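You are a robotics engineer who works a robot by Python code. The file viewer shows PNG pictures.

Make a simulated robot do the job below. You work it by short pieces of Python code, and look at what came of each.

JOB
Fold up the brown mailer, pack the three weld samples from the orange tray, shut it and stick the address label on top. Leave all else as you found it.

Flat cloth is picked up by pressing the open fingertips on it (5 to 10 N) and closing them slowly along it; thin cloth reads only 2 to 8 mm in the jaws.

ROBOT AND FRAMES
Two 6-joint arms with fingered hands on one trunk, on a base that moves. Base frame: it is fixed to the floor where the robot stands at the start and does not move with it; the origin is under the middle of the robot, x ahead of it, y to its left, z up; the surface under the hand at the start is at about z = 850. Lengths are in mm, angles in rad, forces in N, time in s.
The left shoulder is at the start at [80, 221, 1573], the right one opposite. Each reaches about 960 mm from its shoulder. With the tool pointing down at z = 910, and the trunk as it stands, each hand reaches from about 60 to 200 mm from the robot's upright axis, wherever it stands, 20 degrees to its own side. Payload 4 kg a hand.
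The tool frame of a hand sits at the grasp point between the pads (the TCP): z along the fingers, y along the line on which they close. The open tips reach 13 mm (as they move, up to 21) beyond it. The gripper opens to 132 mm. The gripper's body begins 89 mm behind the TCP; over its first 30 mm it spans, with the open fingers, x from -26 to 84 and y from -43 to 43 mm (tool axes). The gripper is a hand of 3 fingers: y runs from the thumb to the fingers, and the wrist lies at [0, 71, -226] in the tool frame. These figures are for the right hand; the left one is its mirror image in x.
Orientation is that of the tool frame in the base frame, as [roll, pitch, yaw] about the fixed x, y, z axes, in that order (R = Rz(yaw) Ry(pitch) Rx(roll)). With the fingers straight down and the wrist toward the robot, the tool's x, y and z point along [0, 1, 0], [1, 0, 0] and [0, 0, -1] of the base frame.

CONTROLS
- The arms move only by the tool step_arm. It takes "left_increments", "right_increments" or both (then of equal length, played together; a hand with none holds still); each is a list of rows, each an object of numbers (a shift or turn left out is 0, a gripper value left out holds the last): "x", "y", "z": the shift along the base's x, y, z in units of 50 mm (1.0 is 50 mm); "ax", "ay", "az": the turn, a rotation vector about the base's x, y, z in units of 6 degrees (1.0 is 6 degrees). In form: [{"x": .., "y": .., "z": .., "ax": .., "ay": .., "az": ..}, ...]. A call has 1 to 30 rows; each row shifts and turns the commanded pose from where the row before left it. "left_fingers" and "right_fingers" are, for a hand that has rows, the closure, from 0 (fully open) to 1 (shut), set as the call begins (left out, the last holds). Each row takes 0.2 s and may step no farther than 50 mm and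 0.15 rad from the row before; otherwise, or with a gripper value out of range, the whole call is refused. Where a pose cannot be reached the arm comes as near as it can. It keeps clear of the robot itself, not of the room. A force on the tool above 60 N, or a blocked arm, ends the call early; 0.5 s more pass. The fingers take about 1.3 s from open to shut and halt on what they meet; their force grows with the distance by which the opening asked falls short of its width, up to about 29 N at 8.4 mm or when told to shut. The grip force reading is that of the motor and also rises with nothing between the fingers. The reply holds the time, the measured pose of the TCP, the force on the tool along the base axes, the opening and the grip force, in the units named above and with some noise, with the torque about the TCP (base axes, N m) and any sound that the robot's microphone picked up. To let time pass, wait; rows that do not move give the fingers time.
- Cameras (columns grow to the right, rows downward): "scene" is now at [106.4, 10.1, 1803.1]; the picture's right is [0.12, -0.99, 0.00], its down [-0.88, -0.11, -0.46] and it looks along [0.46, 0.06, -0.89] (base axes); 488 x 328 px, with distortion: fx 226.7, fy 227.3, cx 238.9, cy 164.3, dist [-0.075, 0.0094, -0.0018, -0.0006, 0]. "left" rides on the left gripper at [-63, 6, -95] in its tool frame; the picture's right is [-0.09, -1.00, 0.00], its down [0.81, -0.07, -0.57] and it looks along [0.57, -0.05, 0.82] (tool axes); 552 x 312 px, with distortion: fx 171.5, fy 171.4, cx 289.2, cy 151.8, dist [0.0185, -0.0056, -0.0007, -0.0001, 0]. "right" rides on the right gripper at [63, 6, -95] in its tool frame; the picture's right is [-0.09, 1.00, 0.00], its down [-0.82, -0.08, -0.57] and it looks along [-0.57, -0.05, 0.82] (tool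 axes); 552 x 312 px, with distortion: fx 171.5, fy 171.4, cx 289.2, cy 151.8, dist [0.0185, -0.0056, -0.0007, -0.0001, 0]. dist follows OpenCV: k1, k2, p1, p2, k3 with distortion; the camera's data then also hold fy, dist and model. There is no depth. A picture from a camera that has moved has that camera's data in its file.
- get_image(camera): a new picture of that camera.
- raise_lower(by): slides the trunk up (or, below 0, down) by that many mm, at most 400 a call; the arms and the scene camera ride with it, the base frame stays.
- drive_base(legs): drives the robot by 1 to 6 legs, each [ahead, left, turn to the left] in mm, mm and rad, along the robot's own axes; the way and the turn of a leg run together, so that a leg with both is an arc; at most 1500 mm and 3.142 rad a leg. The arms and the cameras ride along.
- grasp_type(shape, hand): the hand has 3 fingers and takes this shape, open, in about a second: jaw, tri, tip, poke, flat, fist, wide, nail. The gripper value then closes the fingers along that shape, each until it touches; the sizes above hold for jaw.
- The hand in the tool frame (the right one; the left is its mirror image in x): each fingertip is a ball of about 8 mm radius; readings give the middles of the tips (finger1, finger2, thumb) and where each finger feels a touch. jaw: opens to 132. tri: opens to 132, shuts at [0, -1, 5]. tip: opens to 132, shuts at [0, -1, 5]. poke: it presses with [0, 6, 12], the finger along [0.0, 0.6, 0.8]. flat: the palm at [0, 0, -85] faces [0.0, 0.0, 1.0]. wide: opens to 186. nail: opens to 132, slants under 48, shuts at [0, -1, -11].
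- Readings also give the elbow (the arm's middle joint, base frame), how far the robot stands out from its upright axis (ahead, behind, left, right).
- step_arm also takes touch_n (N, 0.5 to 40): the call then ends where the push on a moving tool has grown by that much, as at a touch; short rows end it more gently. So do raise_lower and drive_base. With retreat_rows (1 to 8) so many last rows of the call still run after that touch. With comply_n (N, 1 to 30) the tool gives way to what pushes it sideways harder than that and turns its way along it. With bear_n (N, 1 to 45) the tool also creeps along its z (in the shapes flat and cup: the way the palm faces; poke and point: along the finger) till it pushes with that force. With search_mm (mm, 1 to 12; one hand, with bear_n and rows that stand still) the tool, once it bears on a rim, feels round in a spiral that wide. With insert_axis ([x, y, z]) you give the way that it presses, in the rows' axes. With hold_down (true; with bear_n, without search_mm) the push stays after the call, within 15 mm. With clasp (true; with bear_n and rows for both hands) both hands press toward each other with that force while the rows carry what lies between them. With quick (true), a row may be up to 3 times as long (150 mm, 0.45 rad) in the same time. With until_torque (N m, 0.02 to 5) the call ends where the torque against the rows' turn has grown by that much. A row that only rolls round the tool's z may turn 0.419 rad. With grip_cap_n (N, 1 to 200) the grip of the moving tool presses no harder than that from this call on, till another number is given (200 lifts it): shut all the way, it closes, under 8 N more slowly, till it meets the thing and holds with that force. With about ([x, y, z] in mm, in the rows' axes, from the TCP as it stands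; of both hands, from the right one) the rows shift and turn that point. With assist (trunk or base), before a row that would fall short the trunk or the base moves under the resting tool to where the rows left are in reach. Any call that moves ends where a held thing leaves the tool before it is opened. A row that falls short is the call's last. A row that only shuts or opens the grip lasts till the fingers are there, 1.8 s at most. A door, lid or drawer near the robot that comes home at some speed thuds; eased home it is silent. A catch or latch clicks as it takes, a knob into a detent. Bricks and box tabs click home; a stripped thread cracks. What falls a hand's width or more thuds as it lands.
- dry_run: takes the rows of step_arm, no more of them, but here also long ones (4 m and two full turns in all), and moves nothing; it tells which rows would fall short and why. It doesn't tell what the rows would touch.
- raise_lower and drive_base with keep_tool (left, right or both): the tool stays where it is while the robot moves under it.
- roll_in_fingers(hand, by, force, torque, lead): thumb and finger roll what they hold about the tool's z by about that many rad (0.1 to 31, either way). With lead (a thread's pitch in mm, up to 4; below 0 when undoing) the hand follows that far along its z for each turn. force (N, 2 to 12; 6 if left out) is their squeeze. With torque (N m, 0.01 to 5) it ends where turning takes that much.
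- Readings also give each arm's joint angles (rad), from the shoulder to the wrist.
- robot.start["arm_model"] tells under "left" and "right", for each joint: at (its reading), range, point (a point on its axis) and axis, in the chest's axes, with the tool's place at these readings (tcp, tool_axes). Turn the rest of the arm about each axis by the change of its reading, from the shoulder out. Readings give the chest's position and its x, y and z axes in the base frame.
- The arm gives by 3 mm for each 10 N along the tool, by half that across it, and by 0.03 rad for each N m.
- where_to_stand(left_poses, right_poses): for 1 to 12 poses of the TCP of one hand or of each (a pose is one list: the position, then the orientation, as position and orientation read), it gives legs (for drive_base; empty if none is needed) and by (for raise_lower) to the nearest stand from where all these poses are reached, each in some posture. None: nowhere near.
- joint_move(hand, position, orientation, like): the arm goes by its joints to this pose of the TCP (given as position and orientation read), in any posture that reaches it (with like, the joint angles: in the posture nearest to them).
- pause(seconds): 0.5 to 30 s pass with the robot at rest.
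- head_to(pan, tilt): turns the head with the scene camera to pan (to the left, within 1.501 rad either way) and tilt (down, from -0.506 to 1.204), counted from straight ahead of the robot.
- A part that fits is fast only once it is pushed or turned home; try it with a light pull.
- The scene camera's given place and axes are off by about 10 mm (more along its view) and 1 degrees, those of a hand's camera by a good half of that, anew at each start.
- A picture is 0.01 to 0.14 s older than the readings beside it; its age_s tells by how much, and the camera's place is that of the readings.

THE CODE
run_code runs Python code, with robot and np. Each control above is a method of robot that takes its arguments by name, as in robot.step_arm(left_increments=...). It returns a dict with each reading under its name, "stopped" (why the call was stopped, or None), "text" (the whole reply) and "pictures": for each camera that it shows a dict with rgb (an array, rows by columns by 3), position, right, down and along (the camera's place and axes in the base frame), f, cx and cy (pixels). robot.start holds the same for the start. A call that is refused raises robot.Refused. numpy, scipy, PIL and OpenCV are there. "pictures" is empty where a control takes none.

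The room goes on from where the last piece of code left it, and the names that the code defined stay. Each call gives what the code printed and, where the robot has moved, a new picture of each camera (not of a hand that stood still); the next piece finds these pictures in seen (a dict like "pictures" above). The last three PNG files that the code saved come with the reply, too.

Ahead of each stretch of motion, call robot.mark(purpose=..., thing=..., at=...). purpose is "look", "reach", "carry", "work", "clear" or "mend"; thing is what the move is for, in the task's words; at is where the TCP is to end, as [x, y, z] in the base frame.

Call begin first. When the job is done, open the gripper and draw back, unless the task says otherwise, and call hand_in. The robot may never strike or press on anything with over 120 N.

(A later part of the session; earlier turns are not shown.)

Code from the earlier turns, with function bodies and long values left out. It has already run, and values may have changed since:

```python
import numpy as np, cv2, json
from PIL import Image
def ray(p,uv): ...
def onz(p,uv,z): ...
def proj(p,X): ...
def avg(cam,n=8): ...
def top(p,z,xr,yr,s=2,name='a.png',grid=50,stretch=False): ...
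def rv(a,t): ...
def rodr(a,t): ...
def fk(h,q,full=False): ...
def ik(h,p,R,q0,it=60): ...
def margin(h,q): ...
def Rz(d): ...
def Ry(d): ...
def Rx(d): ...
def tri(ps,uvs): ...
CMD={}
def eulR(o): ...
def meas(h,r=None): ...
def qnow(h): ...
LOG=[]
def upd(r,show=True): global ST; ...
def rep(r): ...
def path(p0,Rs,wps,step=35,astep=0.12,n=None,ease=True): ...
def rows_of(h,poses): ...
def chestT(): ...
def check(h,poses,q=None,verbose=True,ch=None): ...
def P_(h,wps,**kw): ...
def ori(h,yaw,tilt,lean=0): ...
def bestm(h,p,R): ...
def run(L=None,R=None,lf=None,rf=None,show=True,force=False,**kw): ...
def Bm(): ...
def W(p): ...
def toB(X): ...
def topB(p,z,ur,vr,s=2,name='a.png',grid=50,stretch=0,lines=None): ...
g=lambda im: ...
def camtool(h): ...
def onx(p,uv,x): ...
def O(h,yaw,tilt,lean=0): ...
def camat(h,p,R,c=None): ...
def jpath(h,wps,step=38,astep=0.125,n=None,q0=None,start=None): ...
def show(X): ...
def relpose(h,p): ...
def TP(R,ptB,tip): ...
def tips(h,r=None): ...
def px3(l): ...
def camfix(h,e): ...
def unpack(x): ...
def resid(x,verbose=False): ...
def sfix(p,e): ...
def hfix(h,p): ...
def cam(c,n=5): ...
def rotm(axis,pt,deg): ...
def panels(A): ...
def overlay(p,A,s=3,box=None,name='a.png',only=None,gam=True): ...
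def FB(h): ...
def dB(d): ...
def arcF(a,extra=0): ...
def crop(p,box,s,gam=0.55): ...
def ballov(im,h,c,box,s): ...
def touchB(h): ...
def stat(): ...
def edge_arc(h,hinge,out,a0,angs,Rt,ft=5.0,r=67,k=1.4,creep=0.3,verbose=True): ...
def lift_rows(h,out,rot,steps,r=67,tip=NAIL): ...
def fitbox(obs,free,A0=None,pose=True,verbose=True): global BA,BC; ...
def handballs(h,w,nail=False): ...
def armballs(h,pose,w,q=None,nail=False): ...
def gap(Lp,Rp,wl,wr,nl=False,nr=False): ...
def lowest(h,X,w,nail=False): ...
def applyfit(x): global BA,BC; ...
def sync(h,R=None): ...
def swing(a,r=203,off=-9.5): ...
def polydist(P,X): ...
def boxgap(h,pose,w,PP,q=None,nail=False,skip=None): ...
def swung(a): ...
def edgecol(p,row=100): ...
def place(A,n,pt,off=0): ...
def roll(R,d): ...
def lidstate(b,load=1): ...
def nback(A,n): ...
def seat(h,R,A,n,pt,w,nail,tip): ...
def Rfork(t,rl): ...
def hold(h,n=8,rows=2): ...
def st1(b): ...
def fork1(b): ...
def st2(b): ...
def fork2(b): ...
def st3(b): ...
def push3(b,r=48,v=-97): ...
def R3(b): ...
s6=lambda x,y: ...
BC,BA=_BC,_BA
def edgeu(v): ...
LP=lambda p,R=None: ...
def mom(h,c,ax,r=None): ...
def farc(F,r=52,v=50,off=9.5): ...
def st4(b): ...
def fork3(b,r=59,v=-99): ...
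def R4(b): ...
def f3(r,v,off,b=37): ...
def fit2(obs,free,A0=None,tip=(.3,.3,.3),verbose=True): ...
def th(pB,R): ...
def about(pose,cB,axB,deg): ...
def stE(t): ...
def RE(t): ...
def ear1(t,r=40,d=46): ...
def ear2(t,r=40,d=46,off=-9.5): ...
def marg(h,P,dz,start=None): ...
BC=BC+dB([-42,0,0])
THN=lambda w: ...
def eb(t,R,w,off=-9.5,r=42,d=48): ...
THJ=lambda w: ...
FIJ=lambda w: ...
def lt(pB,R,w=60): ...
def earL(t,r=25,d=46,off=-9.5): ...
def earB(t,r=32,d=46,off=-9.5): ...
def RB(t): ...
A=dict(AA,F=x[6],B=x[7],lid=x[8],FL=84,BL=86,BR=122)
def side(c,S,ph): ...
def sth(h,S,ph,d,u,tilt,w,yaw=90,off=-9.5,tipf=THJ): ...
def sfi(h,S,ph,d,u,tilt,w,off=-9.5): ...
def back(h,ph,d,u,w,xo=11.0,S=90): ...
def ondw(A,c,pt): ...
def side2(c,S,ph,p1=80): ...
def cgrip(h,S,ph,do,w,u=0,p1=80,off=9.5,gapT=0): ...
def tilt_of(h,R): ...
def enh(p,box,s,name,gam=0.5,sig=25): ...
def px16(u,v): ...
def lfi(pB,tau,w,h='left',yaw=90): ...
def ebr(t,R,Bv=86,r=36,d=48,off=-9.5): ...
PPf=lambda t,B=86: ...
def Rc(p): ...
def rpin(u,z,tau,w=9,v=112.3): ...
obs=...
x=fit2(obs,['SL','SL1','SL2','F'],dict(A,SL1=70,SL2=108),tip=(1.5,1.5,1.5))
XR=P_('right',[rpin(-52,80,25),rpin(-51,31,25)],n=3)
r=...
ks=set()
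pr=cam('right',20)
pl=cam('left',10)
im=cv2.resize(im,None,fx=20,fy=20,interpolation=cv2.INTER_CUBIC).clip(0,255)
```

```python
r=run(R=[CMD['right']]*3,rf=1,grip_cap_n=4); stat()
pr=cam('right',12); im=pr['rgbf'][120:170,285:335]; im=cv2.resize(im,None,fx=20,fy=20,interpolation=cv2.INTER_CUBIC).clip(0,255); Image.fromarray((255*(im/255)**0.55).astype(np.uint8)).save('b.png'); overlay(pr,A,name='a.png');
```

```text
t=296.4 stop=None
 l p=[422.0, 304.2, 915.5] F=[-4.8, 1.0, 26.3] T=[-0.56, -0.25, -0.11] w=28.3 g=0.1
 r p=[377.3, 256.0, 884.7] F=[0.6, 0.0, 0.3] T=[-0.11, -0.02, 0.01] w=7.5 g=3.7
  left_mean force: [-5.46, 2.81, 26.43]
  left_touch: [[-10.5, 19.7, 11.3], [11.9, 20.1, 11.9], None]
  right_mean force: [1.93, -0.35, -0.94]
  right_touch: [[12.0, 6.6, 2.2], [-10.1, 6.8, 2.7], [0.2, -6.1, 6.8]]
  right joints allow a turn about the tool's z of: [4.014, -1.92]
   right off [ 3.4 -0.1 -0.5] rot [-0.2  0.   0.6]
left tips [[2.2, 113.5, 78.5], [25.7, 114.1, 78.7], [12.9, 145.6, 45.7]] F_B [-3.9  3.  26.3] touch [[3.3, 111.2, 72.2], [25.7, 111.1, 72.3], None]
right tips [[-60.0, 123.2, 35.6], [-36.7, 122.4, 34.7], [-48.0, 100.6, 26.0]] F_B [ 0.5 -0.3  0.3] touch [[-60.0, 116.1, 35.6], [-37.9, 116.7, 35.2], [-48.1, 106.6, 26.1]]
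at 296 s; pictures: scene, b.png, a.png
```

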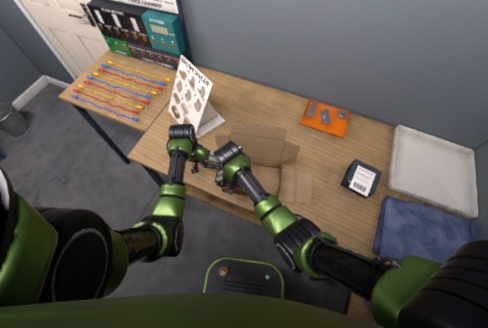

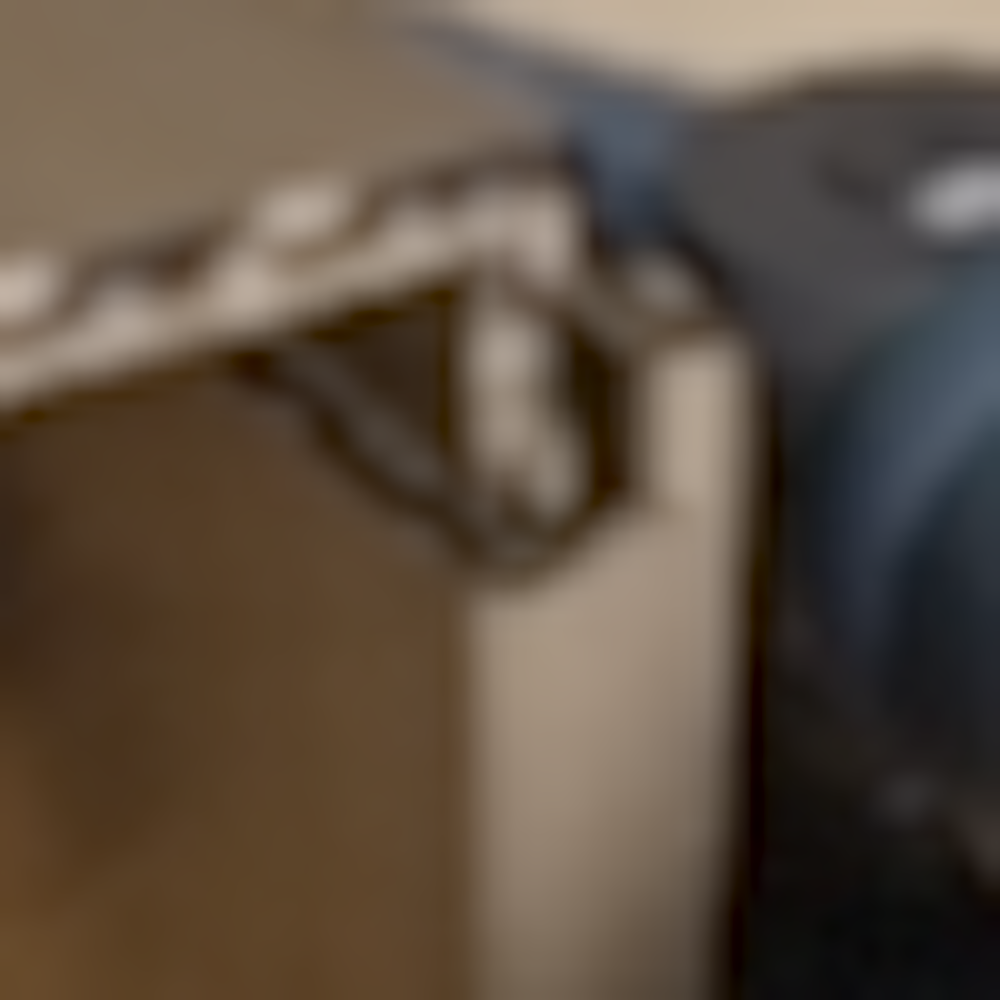

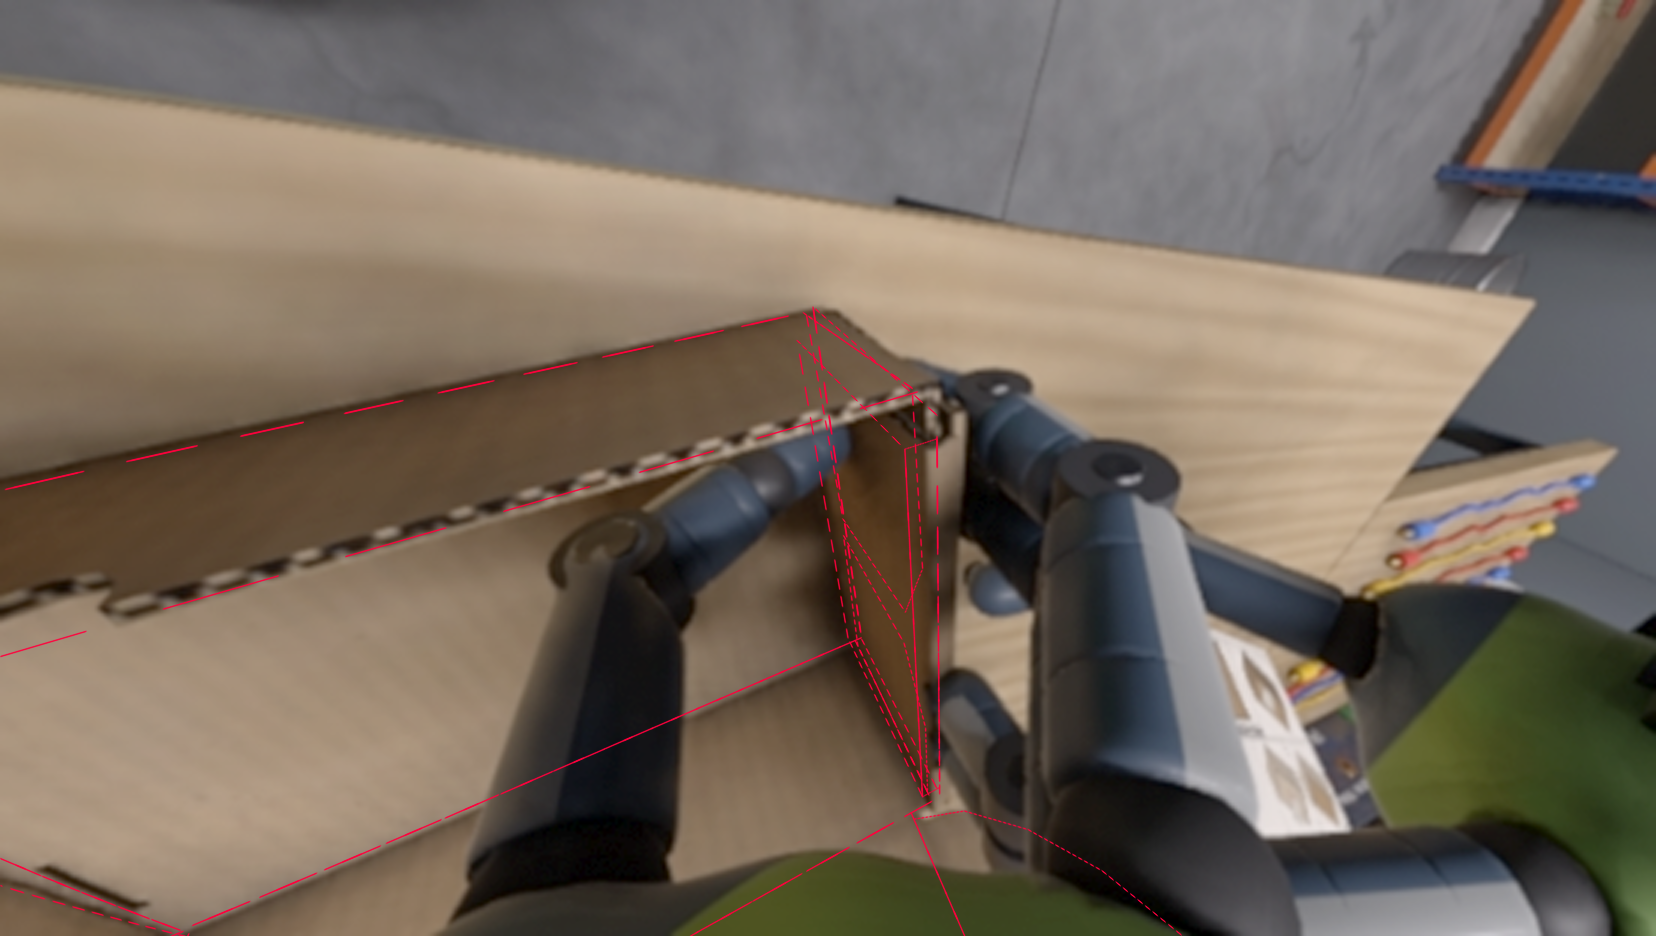

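```python
r=run(R=[CMD['right']],rf=1,grip_cap_n=11,show=False)
p0,R0_=CMD['left']; pm=meas('left')[0]; print(toB(p0),toB(pm))
a=p0+dB([2,0,9.5]); b=a+dB([0,-3.5,0]); c_=b+dB([0,0,-13.5])
X=[(a,R0_),(b,R0_)]+path(b,R0_,[(c_,R0_)],n=3)+[(c_,R0_)]
r=run(L=X); stat()
def prof(name='b.png'):
    global pr
    pr=cam('right',10); uv=proj(pr,W((-72,112,70)))[0].round().astype(int)
    im=pr['rgbf'][uv[1]-25:uv[1]+25,uv[0]-25:uv[0]+25]; im=cv2.resize(im,None,fx=18,fy=18,interpolation=cv2.INTER_CUBIC).clip(0,255); Image.fromarray((255*(im/255)**0.55).astype(np.uint8)).save(name)
prof()
```

```text
[ 12.7 129.2  60.1] [ 12.  132.5  65.4]
t=299.0 stop=None
 l p=[422.6, 305.2, 914.3] F=[-10.7, 5.3, 33.0] T=[-0.72, -0.37, -0.23] w=30.6 g=0.1
 r p=[376.9, 256.6, 886.1] F=[3.5, -0.1, -0.3] T=[-0.1, -0.09, 0.03] w=7.3 g=10.3
  left_touch: [[-12.1, 21.7, 10.4], [10.9, 21.8, 12.1], None]
  right_touch: [[11.1, 7.3, 2.4], [-11.2, 7.2, 1.6], [-1.0, -4.6, 7.1]]
  left joints allow a turn about the tool's z of: [1.222, -0.873]
   left off [-4.   7.1  8.3] rot [-0.6 -1.   0.2]
left tips [[2.7, 114.3, 78.5], [26.5, 113.9, 79.2], [13.9, 146.2, 44.5]] F_B [-7.3  9.4 33. ] touch [[2.7, 111.1, 73.1], [25.7, 110.4, 72.2], None]
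right tips [[-60.0, 124.0, 37.0], [-36.7, 123.1, 36.1], [-48.1, 101.6, 27.6]] F_B [ 3.1 -1.6 -0.3] touch [[-59.2, 117.6, 37.1], [-36.9, 117.3, 37.7], [-47.0, 108.8, 27.8]]
at 299 s; pictures: scene, b.png
```

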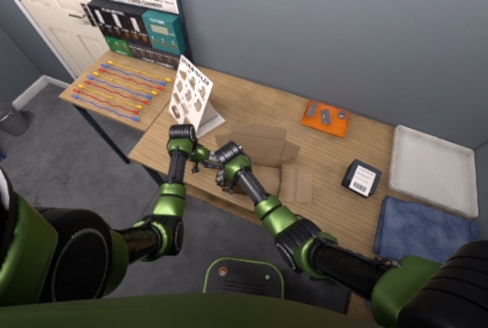

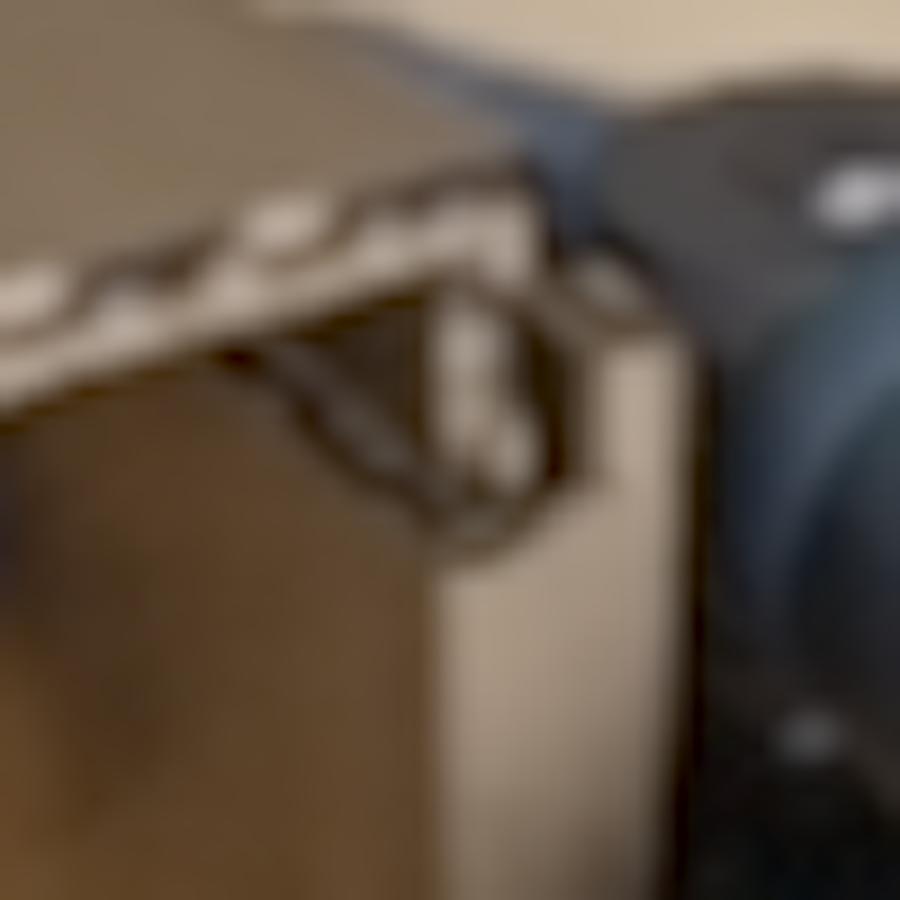

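```python
p0,R0_=CMD['left']
a=p0+dB([3,5,20])
r=run(L=P_('left',[(a,R0_)],n=2),R=[CMD['right']],rf=1,grip_cap_n=6,show=False); stat(); sync('left')
t=tips('left'); tc=t[:2].mean(0); d=np.array([-2,110-tc[1],80.5-tc[2]]); print(d)
p1=CMD['left'][0]+dB([d[0],d[1],0]); p2=CMD['left'][0]+dB(d)
r=run(L=[(p1,R0_),(p2,R0_)],show=False); stat()
r=upd(robot.step_arm(left_increments=[{}]*6,bear_n=45,insert_axis=[0,0,-1])); stat(); prof()
```

```text
left tips [[4.7, 113.1, 83.8], [29.5, 113.4, 83.7], [15.9, 144.4, 53.0]] F_B [ 0.1  0.3 -0.5] touch None
right tips [[-59.8, 123.5, 36.8], [-35.8, 123.8, 36.8], [-47.8, 101.2, 27.3]] F_B [ 1.2 -0.1  0.9] touch [[-58.9, 116.3, 37.3], [-35.8, 117.4, 36.7], [-48.3, 108.0, 26.8]]
[-2.  -3.3 -3.2]
left tips [[2.2, 108.9, 79.7], [26.7, 109.7, 79.8], [13.1, 141.2, 48.6]] F_B [0.4 0.5 0. ] touch [None, [26.3, 111.1, 72.7], None]
right tips [[-59.8, 123.4, 36.7], [-35.8, 123.7, 36.7], [-47.8, 101.1, 27.2]] F_B [0.3 0.4 2. ] touch [[-58.2, 116.9, 37.6], [-35.9, 118.6, 36.5], [-47.8, 108.2, 27.8]]
t=303.5 stop=None
 l p=[424.0, 298.5, 884.2] F=[2.4, -3.9, 6.9] T=[0.05, 0.03, 0.03] w=29.0 g=0.1
 r p=[375.4, 255.6, 885.2] F=[-0.9, 2.4, 1.7] T=[-0.05, -0.08, 0.08] w=7.4 g=5.9
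  left_mean force: [1.21, -1.77, 3.57]
  left_touch: [[-11.5, 33.8, -17.1], [11.2, 32.9, -18.3], None]
  right_mean force: [-0.47, 1.47, 1.61]
  right_touch: [[11.5, 6.8, 1.7], [-12.5, 8.1, 3.3], [1.2, -4.2, 7.0]]
  left joints allow a turn about the tool's z of: [1.222, -1.222]
left tips [[0.8, 105.6, 47.8], [25.5, 108.2, 47.2], [11.9, 140.1, 14.8]] F_B [ 0.5 -4.6  6.9] touch [[1.5, 115.3, 70.4], [24.1, 117.5, 70.6], None]
right tips [[-61.9, 123.7, 36.2], [-38.1, 124.0, 36.8], [-49.8, 101.4, 26.7]] F_B [0.2 2.6 1.7] touch [[-61.4, 116.5, 36.7], [-37.4, 118.6, 35.7], [-51.0, 108.9, 27.2]]
at 303 s; pictures: scene, left, b.png
```

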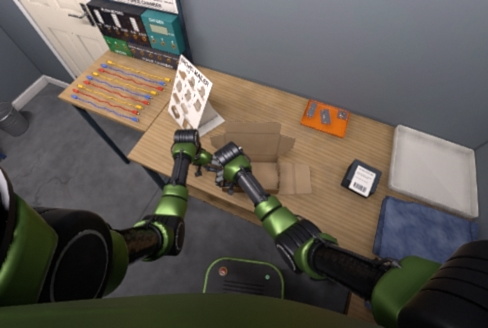

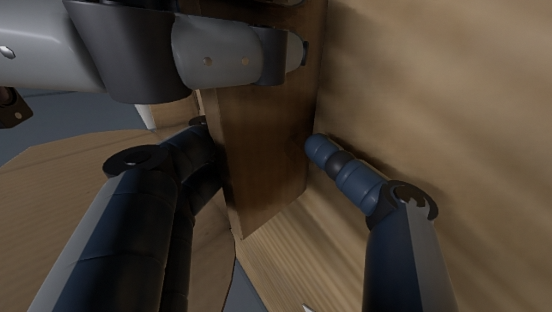

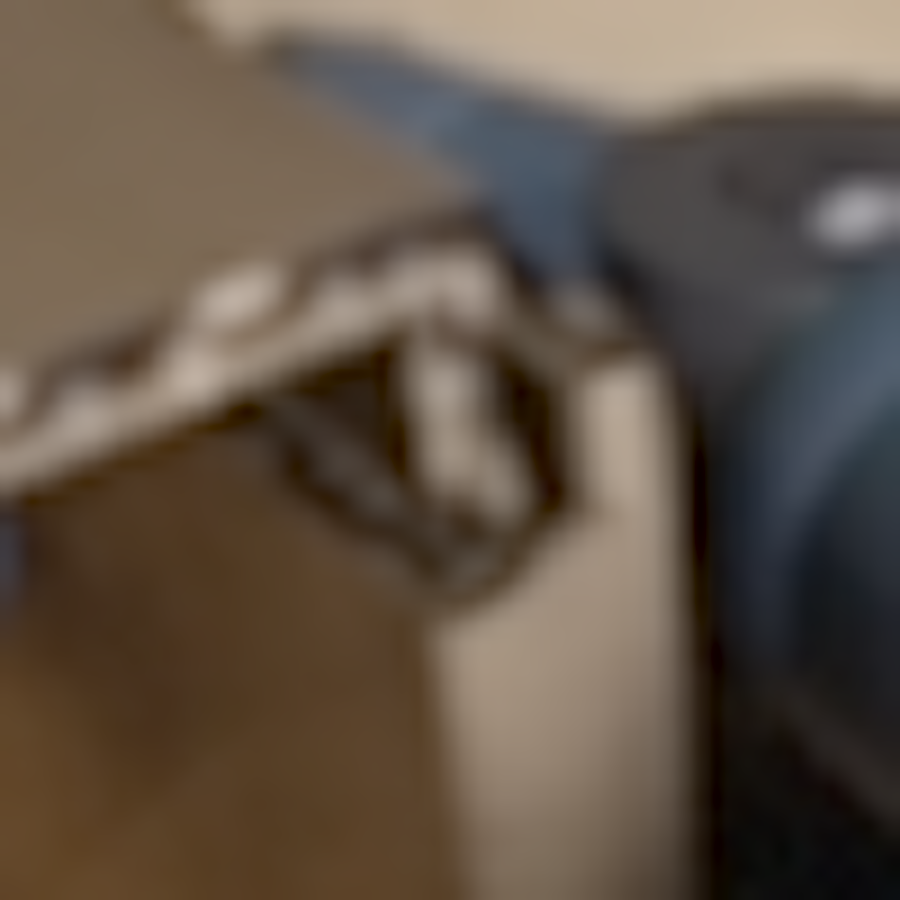

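```python
sync('left')
p0,R0_=CMD['left']
tg=p0+dB([0,6,44])
robot.mark(purpose='mend',thing='top of the left double wall',at=tg.round().tolist())
r=run(L=P_('left',[(p0+dB([0,-4,10]),R0_),(p0+dB([0,-2,38]),R0_),(tg,R0_)],n=4),show=False); stat(); sync('left')
pl=cam('left'); pr=cam('right'); overlay(pr,A,name='a.png'); overlay(pl,A,name='b.png');
```

```text
left tips [[3.1, 116.0, 89.0], [26.3, 116.7, 88.8], [13.2, 147.1, 58.0]] F_B [ 0.4 -0.1 -0.7] touch None
right tips [[-61.5, 123.0, 35.1], [-37.8, 123.8, 36.8], [-49.6, 101.3, 26.7]] F_B [0.6 1.  2. ] touch [[-60.2, 116.4, 36.6], [-38.1, 118.8, 36.7], [-51.3, 108.3, 26.6]]
at 305 s; pictures: scene, left, a.png, b.png
```

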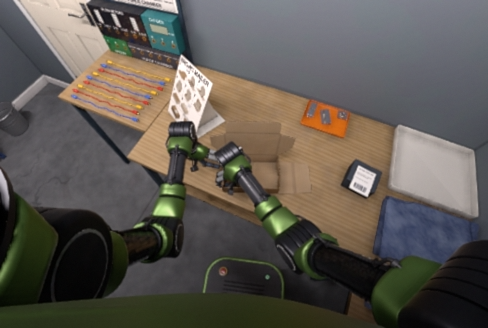

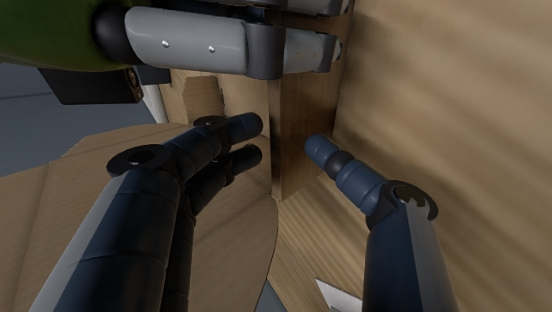

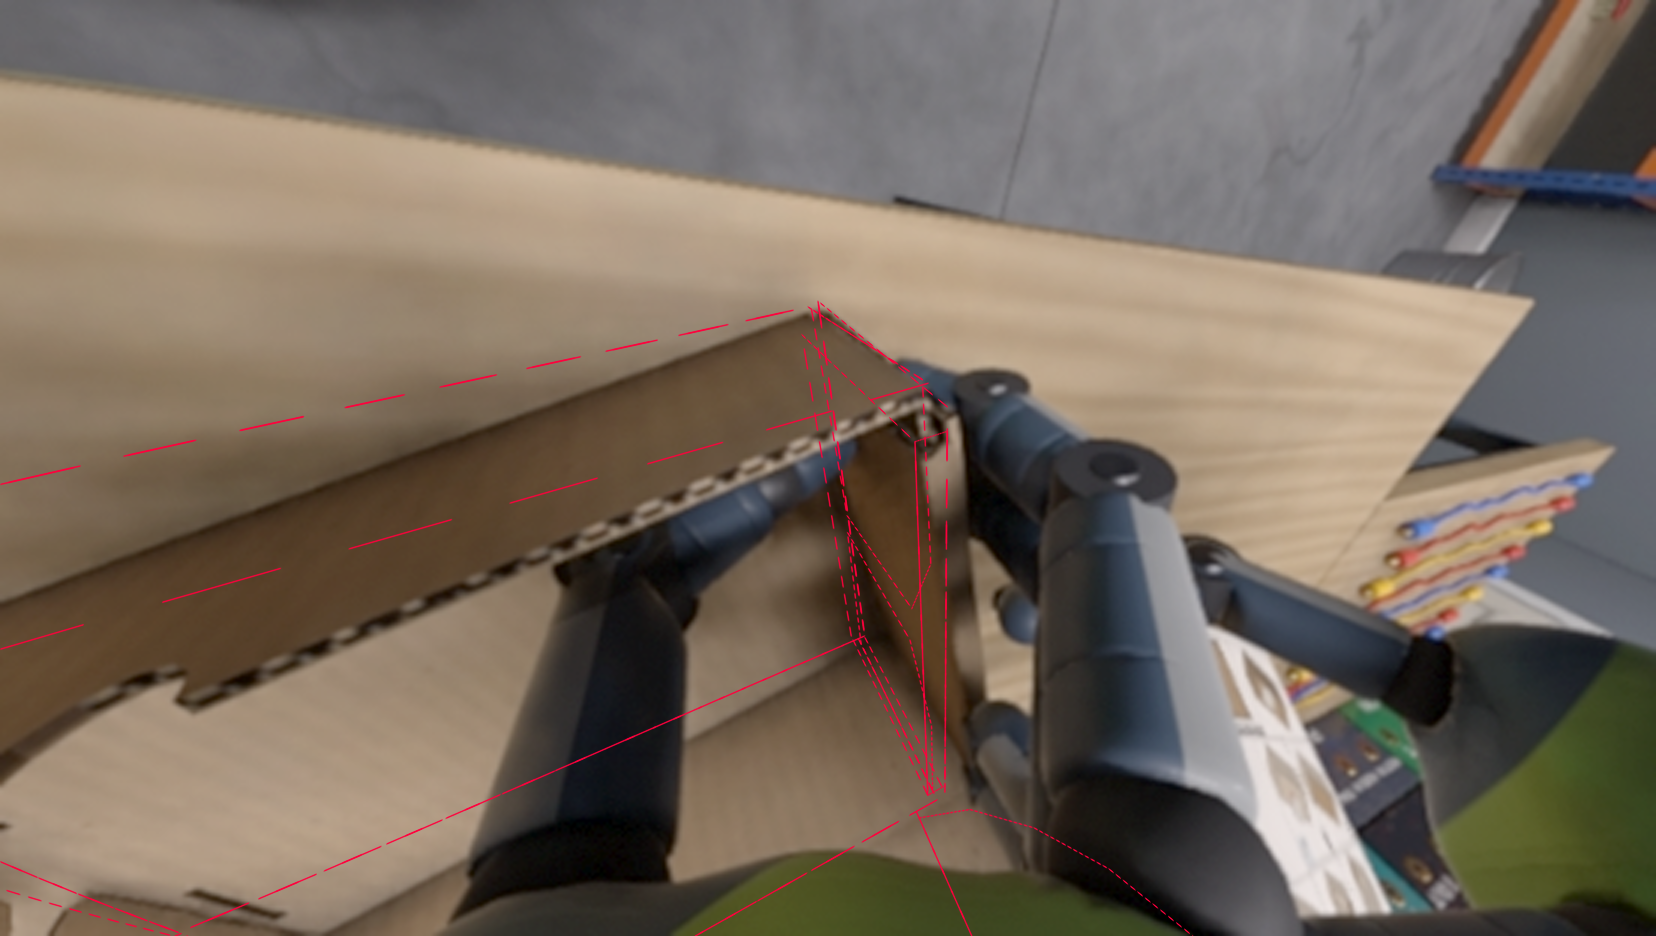

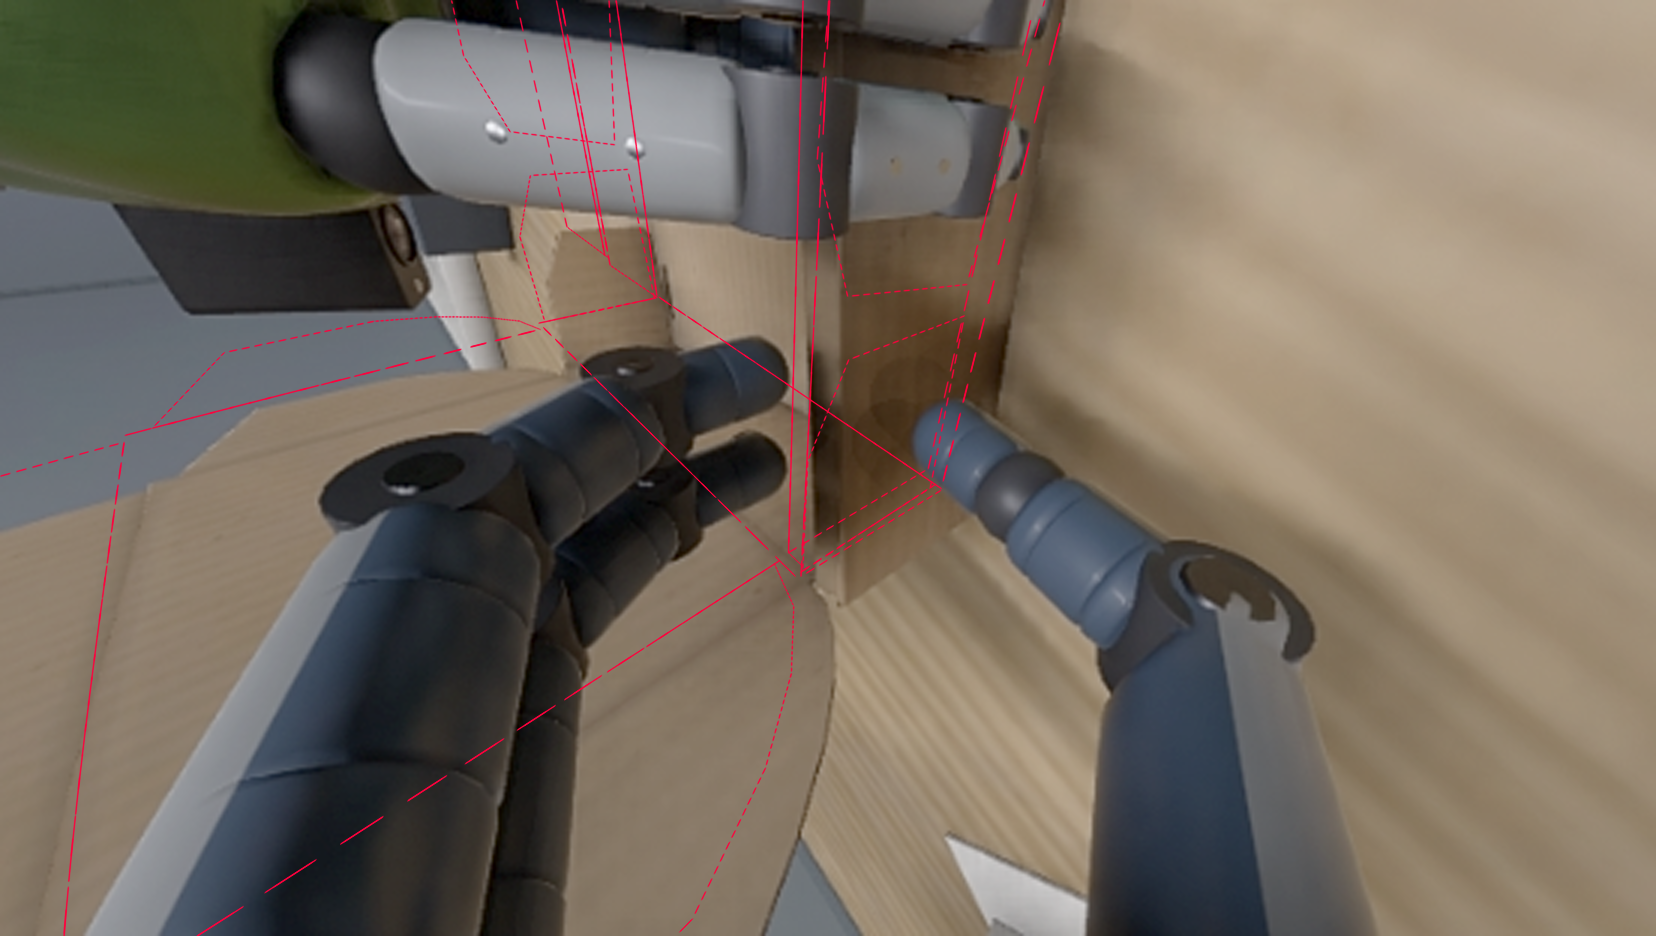

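```python
obs=[(pl,'SL',((-75,116,-1.5),(75,116,-1.5)),(1066,10)),(pl,'SL',((-75,116,-1.5),(75,116,-1.5)),(1002,380)),(pl,'SL',(75,183.5,-1.5),(842,606)),(pl,'SL',((-70,183.5,-1.5),(70,183.5,-1.5)),(841,260)),
 (pl,'SL2',((-70,189,-1.5),(70,189,-1.5)),(806,260)),(pl,'SL2',((-70,189,-1.5),(70,189,-1.5)),(815,560)),(pl,'base',(24.6,-109,1.5),(663,268)),(pl,'base',(55,-109,1.5),(671,317)),(pl,'SL',((75,116,-1.5),(75,183.5,-1.5)),(960,528)),
 (pr,'base',((72.5,-100,1.5),(72.5,100,1.5)),(335,928)),(pr,'base',((72.5,-100,1.5),(72.5,100,1.5)),(700,735)),(pr,'base',(24.6,-109,1.5),(190,892)),(pr,'base',(55,-109,1.5),(283,916)),
 (pr,'F',((-74,-100,-1.5),(-74,100,-1.5)),(10,602)),(pr,'F',((-74,-100,-1.5),(-74,100,-1.5)),(780,320)),(pr,'F',(-141,112.5,0),(925,405)),(pr,'F',((-141,-100,0),(-141,100,0)),(200,704)),(pr,'SL',(-75,183.5,0),(950,418)),(pr,'SL2',((-70,189,-1.5),(70,189,-1.5)),(940,600))]
x=fit2(obs,['SL','SL1','SL2','F'],dict(A,SL1=72,SL2=108),tip=(1.5,1.5,1.5))
applyfit(x); A.update(F=x[9],SL=x[6],SL1=72,SL2=198-x[6]); print(tips('left'),tips('right'),touchB('right'),np.degrees(BA),BA,BC); overlay(pr,A,name='a.png'); overlay(pl,A,s=8,box=(230,60,350,215),name='b.png');
for uv in [(806,260),(811,400),(815,560)]: print('inner edge',toB(onz(pl,px3(uv),BC[2]+72.7)))
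print('R cam',toB(onz(pr,px3((940,600)),BC[2]+72.7)))
```

```text
shift [15.3  8.6  6.7] pitch,roll,lift [ 0.1 -0.4  0.9] {'SL': 89.6, 'SL1': 90.8, 'SL2': 76.3, 'F': 85.8} res [ 0.3 -0.5 -0.5  4.4  0.4 -0.   0.  -0.6  0.5 -0.2  1.7  0.7  0.8  1.2  0.2 -1.  -0.8 -0.   1.5 -0.2 -0.3 -0.5 -0.7 -0.8 -0.2 -0. ]
[[  0.3 108.1  89. ]
 [ 23.5 106.1  88.8]
 [ 14.  137.8  58. ]] [[-63.  122.5  35.1]
 [-39.4 120.6  36.8]
 [-53.7  99.6  26.7]] [[-62.5, 115.9, 36.6], [-40.3, 115.7, 36.7], [-54.7, 106.7, 26.6]] 1861.739766645076 32.493488743267484 [478.1 192.9 849.9]
inner edge [[-22.6 111.5  72.7]]
inner edge [[  6.9 111.7  72.7]]
inner edge [[ 54.6 111.3  72.7]]
R cam [[-33.1 107.9  72.7]]
at 305 s; pictures: a.png, b.png
```

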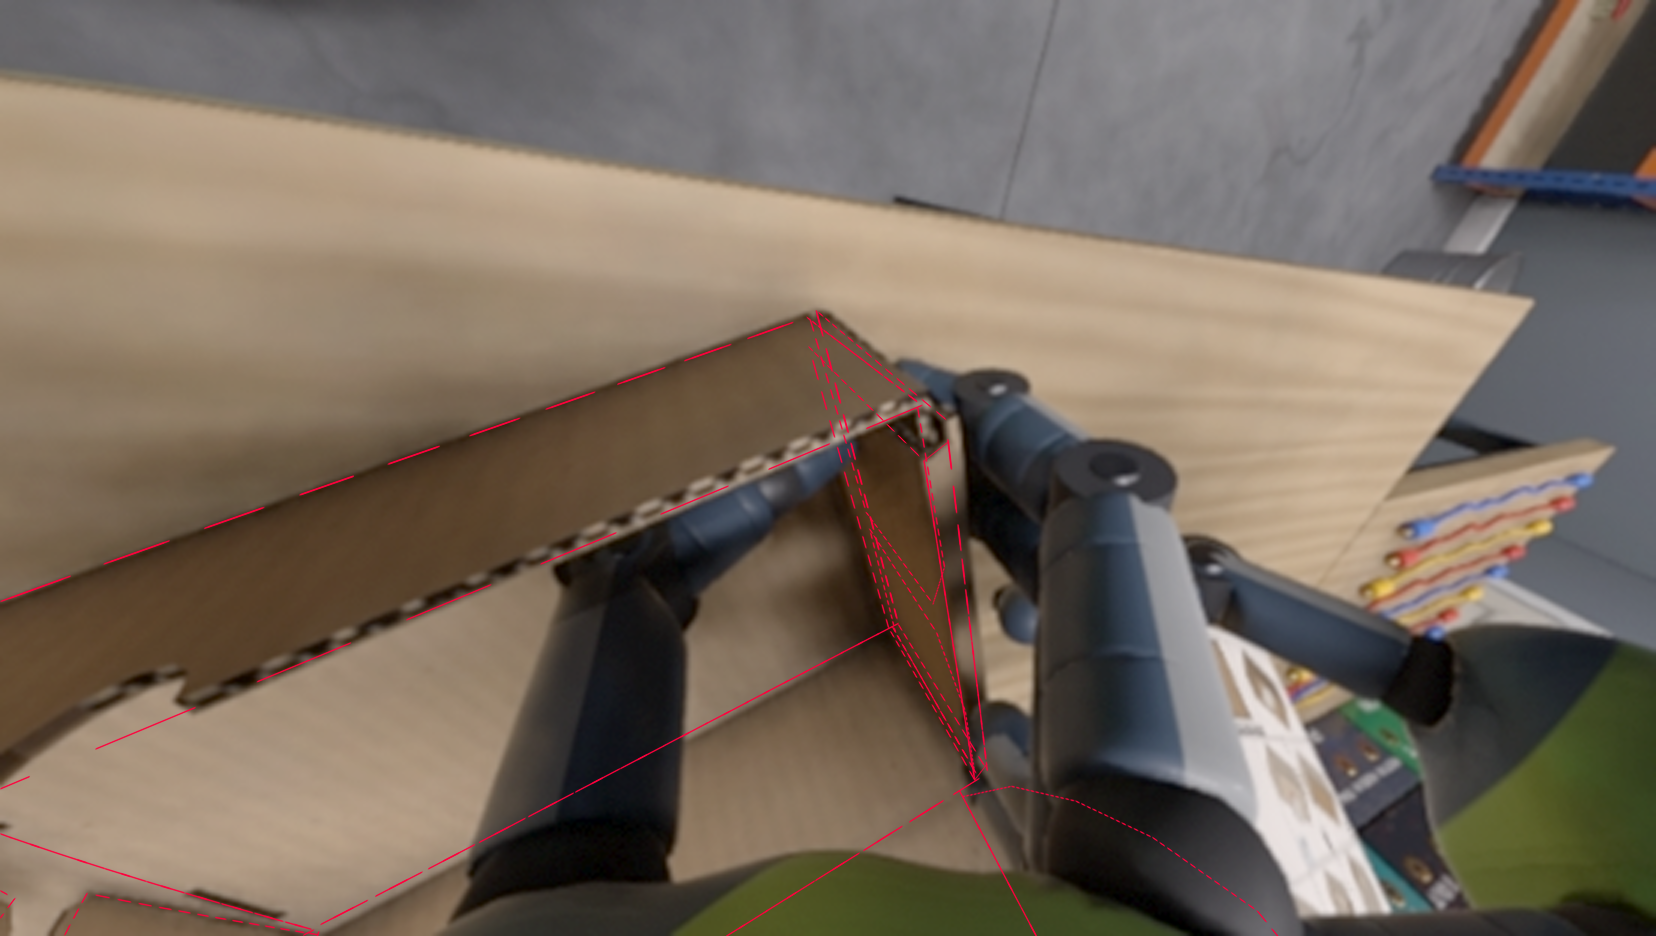

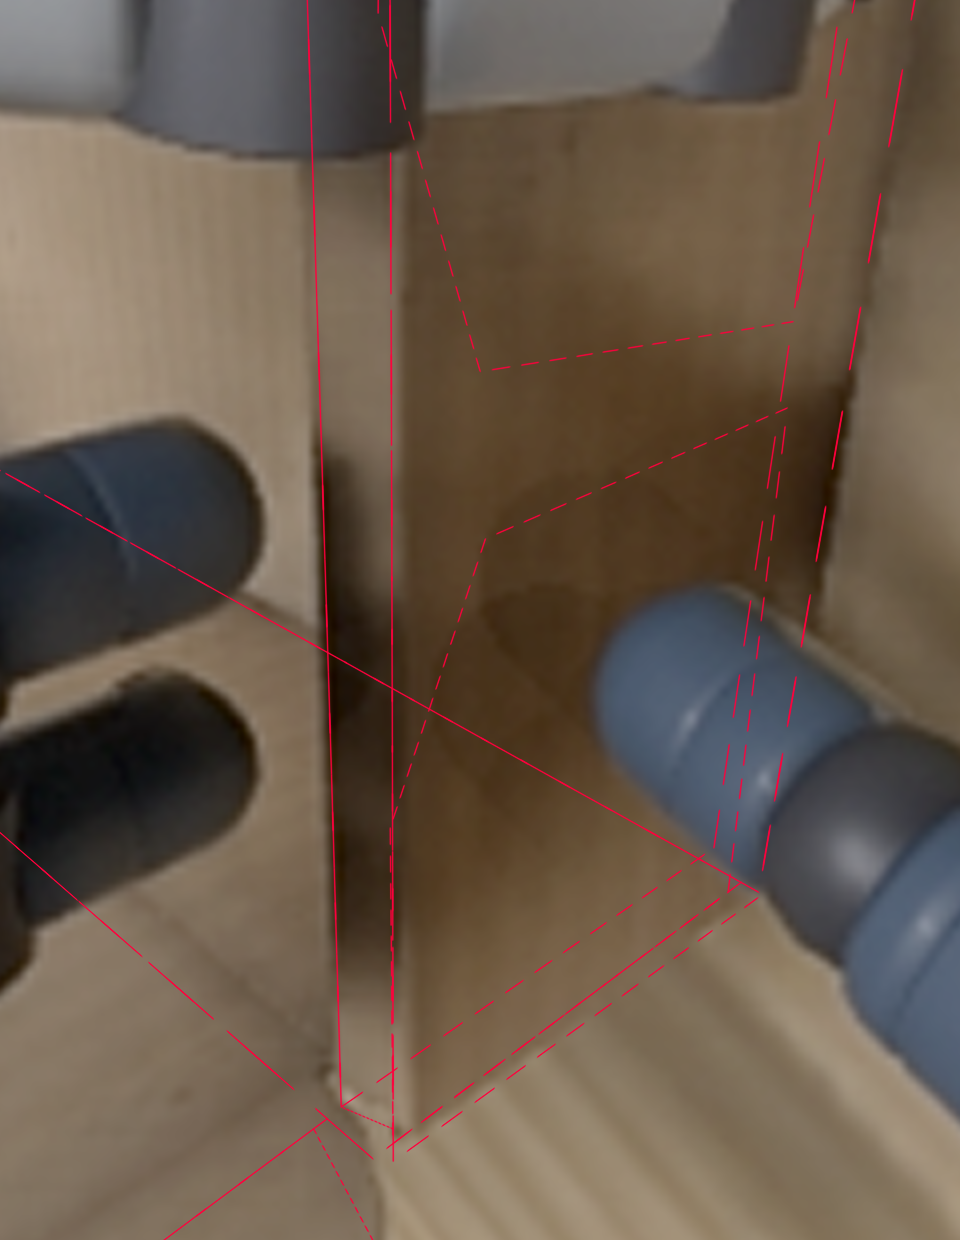

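```python
pl=cam('left',24); pr=cam('right',24)
def zoom(p,pt,r,s,name,mx=255,lines=()):
    uv=proj(p,W(pt))[0].round().astype(int); x0,y0=uv[0]-r,uv[1]-r
    im=p['rgbf'][y0:y0+2*r,x0:x0+2*r]; im=cv2.resize(im,None,fx=s,fy=s,interpolation=cv2.INTER_LANCZOS4).clip(0,255)
    im=(255*(im/mx).clip(0,1)**0.6).astype(np.uint8).copy()
    for L,col in lines:
        q=((proj(p,np.array([W(a) for a in L]))-[x0,y0]+.5)*s).astype(np.int32); cv2.polylines(im,[q],False,col,1,cv2.LINE_AA)
    Image.fromarray(im).save(name)
def profile(u,sl,c=1):
    h1=np.array([115.5,69.5]); e=np.array([-np.cos(np.radians(sl)),np.sin(np.radians(sl))]); h2=h1+6.4*e
    pts=[(117,55)]+[h1+1.5*np.array([np.cos(a),np.sin(a)]) for a in np.radians(np.linspace(0,90-sl,5))]+[h2+1.5*np.array([np.cos(a),np.sin(a)]) for a in np.radians(np.linspace(90-sl,180,6))]+[(h2[0]-1.5,55)]
    return [(u,c*p[0],p[1]) for p in pts]
zoom(pl,(70,112,70),14,36,'a.png',200,[(profile(70,0),(255,0,0)),(profile(70,20),(0,0,255))])
zoom(pr,(-70,112,70),16,32,'b.png',255,[(profile(-70,0),(255,0,0)),(profile(-70,20),(0,0,255))])
```

```text
at 305 s; pictures: a.png, b.png
```

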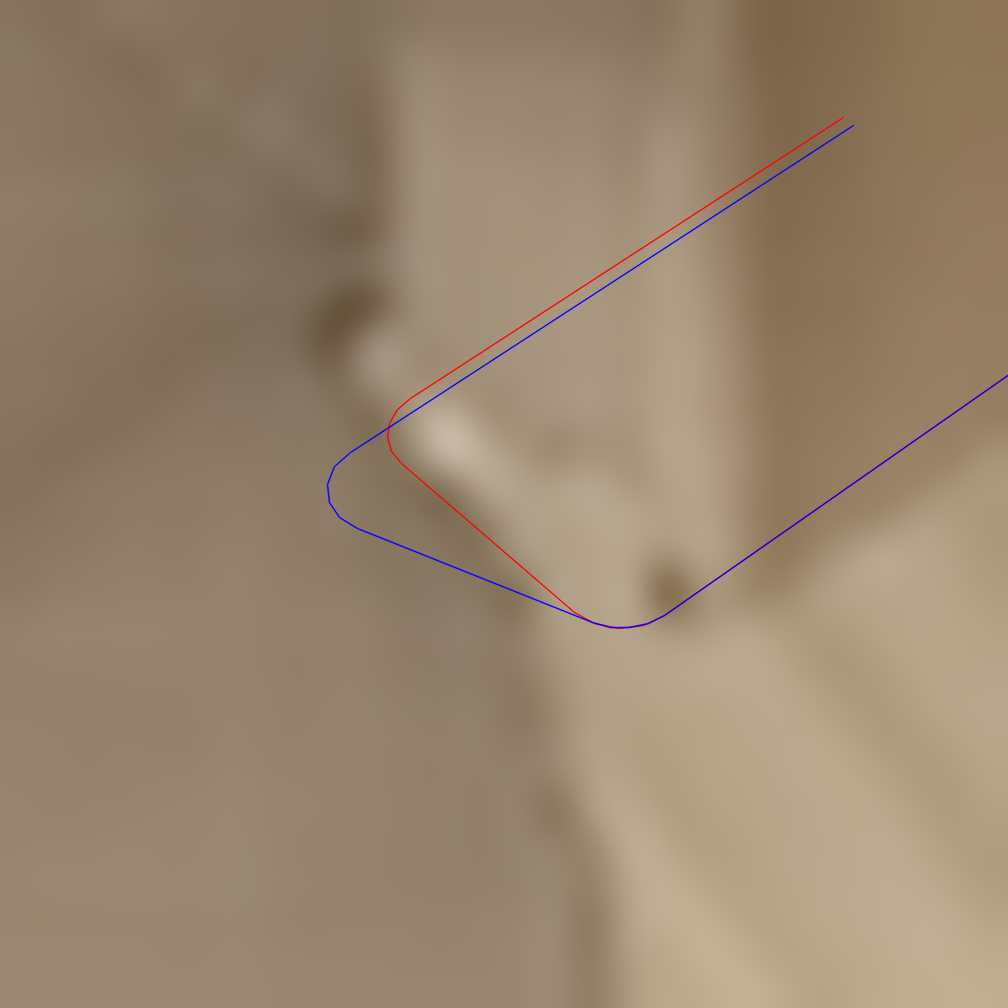

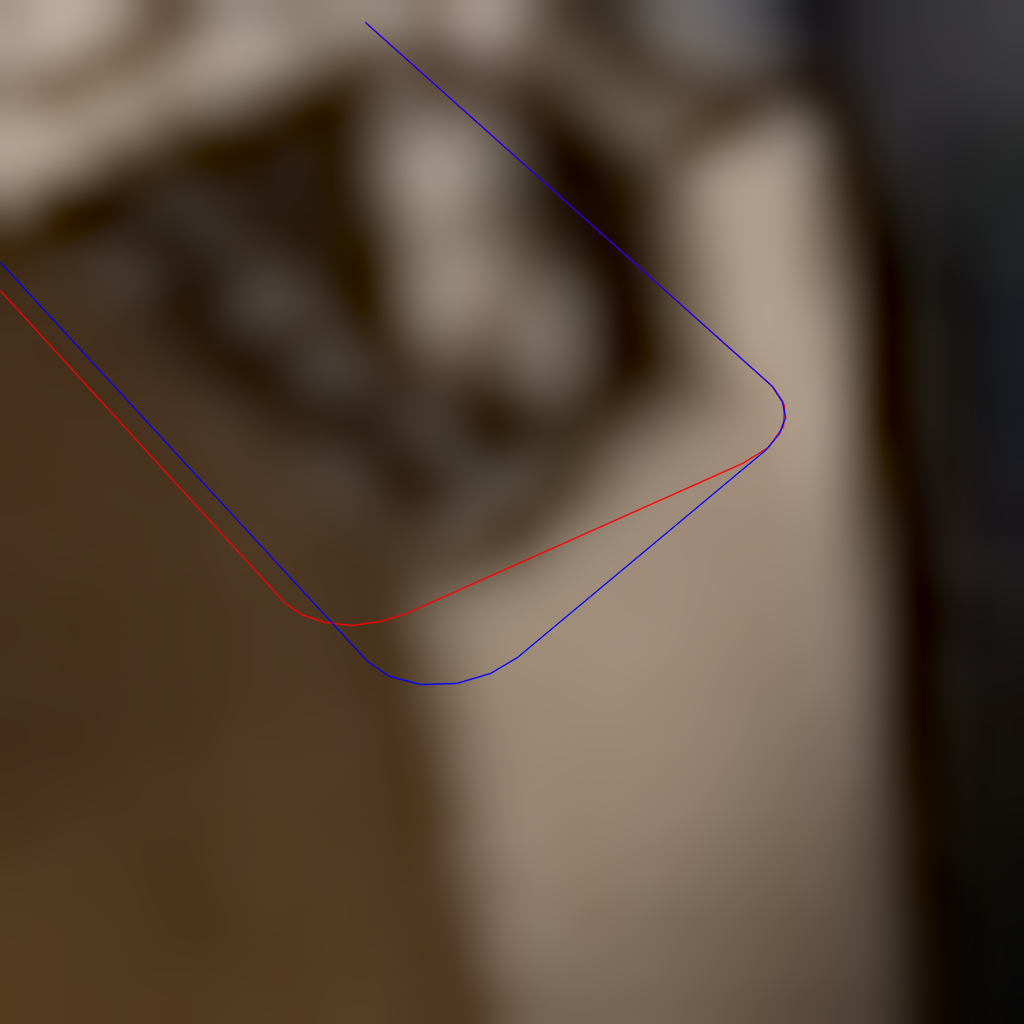

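```python
sync('left')
a=lfi((13,111.8,86),46,28); b=lfi((13,111.8,77),46,28)
print(gap([a,b],[meas('right')],28,9))
robot.mark(purpose='work',thing='top of the left double wall',at=b[0].round().tolist())
r=run(L=P_('left',[a],n=2)+path(*a,[b],n=2),show=False); stat()
tc=tips('left')[:2].mean(0); tb=[t for t in touchB('left')[:2] if t]
ok=len(tb)>0 and all(t[1]<tc[1]-0.5 for t in tb); print(ok)
if ok:
    p0,R0_=CMD['left']; f0=FB('left')[2]; k=(50-f0)/50
    c_=p0+dB(np.array([0,-4.5,-14.5])*k)
    r=run(L=path(p0,R0_,[(c_,R0_)],n=4)+[(c_,R0_)]); stat(); prof()
```

```text
[18, 17]
left tips [[2.3, 110.0, 80.2], [25.1, 111.0, 78.5], [12.8, 143.5, 47.3]] F_B [-1.   2.7  5. ] touch [[1.8, 108.8, 73.2], [25.8, 109.9, 73.0], None]
right tips [[-63.2, 122.5, 35.1], [-39.5, 120.6, 36.8], [-53.8, 99.6, 26.7]] F_B [ 1.9 -1.   0.5] touch [[-62.6, 116.5, 35.6], [-40.0, 116.1, 36.3], [-54.0, 106.7, 27.2]]
True
t=307.7 stop=None
 l p=[417.5, 314.4, 912.6] F=[-12.6, 7.3, 33.0] T=[-0.72, -0.49, -0.12] w=30.6 g=0.0
 r p=[375.3, 255.5, 885.4] F=[4.5, 1.7, 0.5] T=[-0.06, -0.05, 0.06] w=7.3 g=5.9
  left_touch: [[-12.3, 23.1, 10.6], [11.1, 22.2, 11.1], None]
  right_touch: [[11.5, 6.1, 2.1], [-11.8, 9.4, 2.9], [1.4, -4.9, 6.3]]
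  left joints allow a turn about the tool's z of: [1.222, -0.873]
   left off [-3.6  7.7 11.1] rot [-0.6 -1.2  0. ]
left tips [[1.9, 112.9, 78.0], [26.9, 114.1, 77.7], [14.0, 147.3, 42.8]] F_B [-6.7 12.9 33. ] touch [[1.7, 111.5, 72.3], [25.1, 111.8, 71.6], None]
right tips [[-63.4, 122.7, 35.3], [-39.8, 120.7, 37.0], [-54.1, 99.7, 26.9]] F_B [ 4.7 -1.   0.5] touch [[-63.9, 115.6, 36.2], [-40.3, 116.4, 36.9], [-54.7, 106.4, 27.7]]
at 308 s; pictures: scene, left, b.png
```

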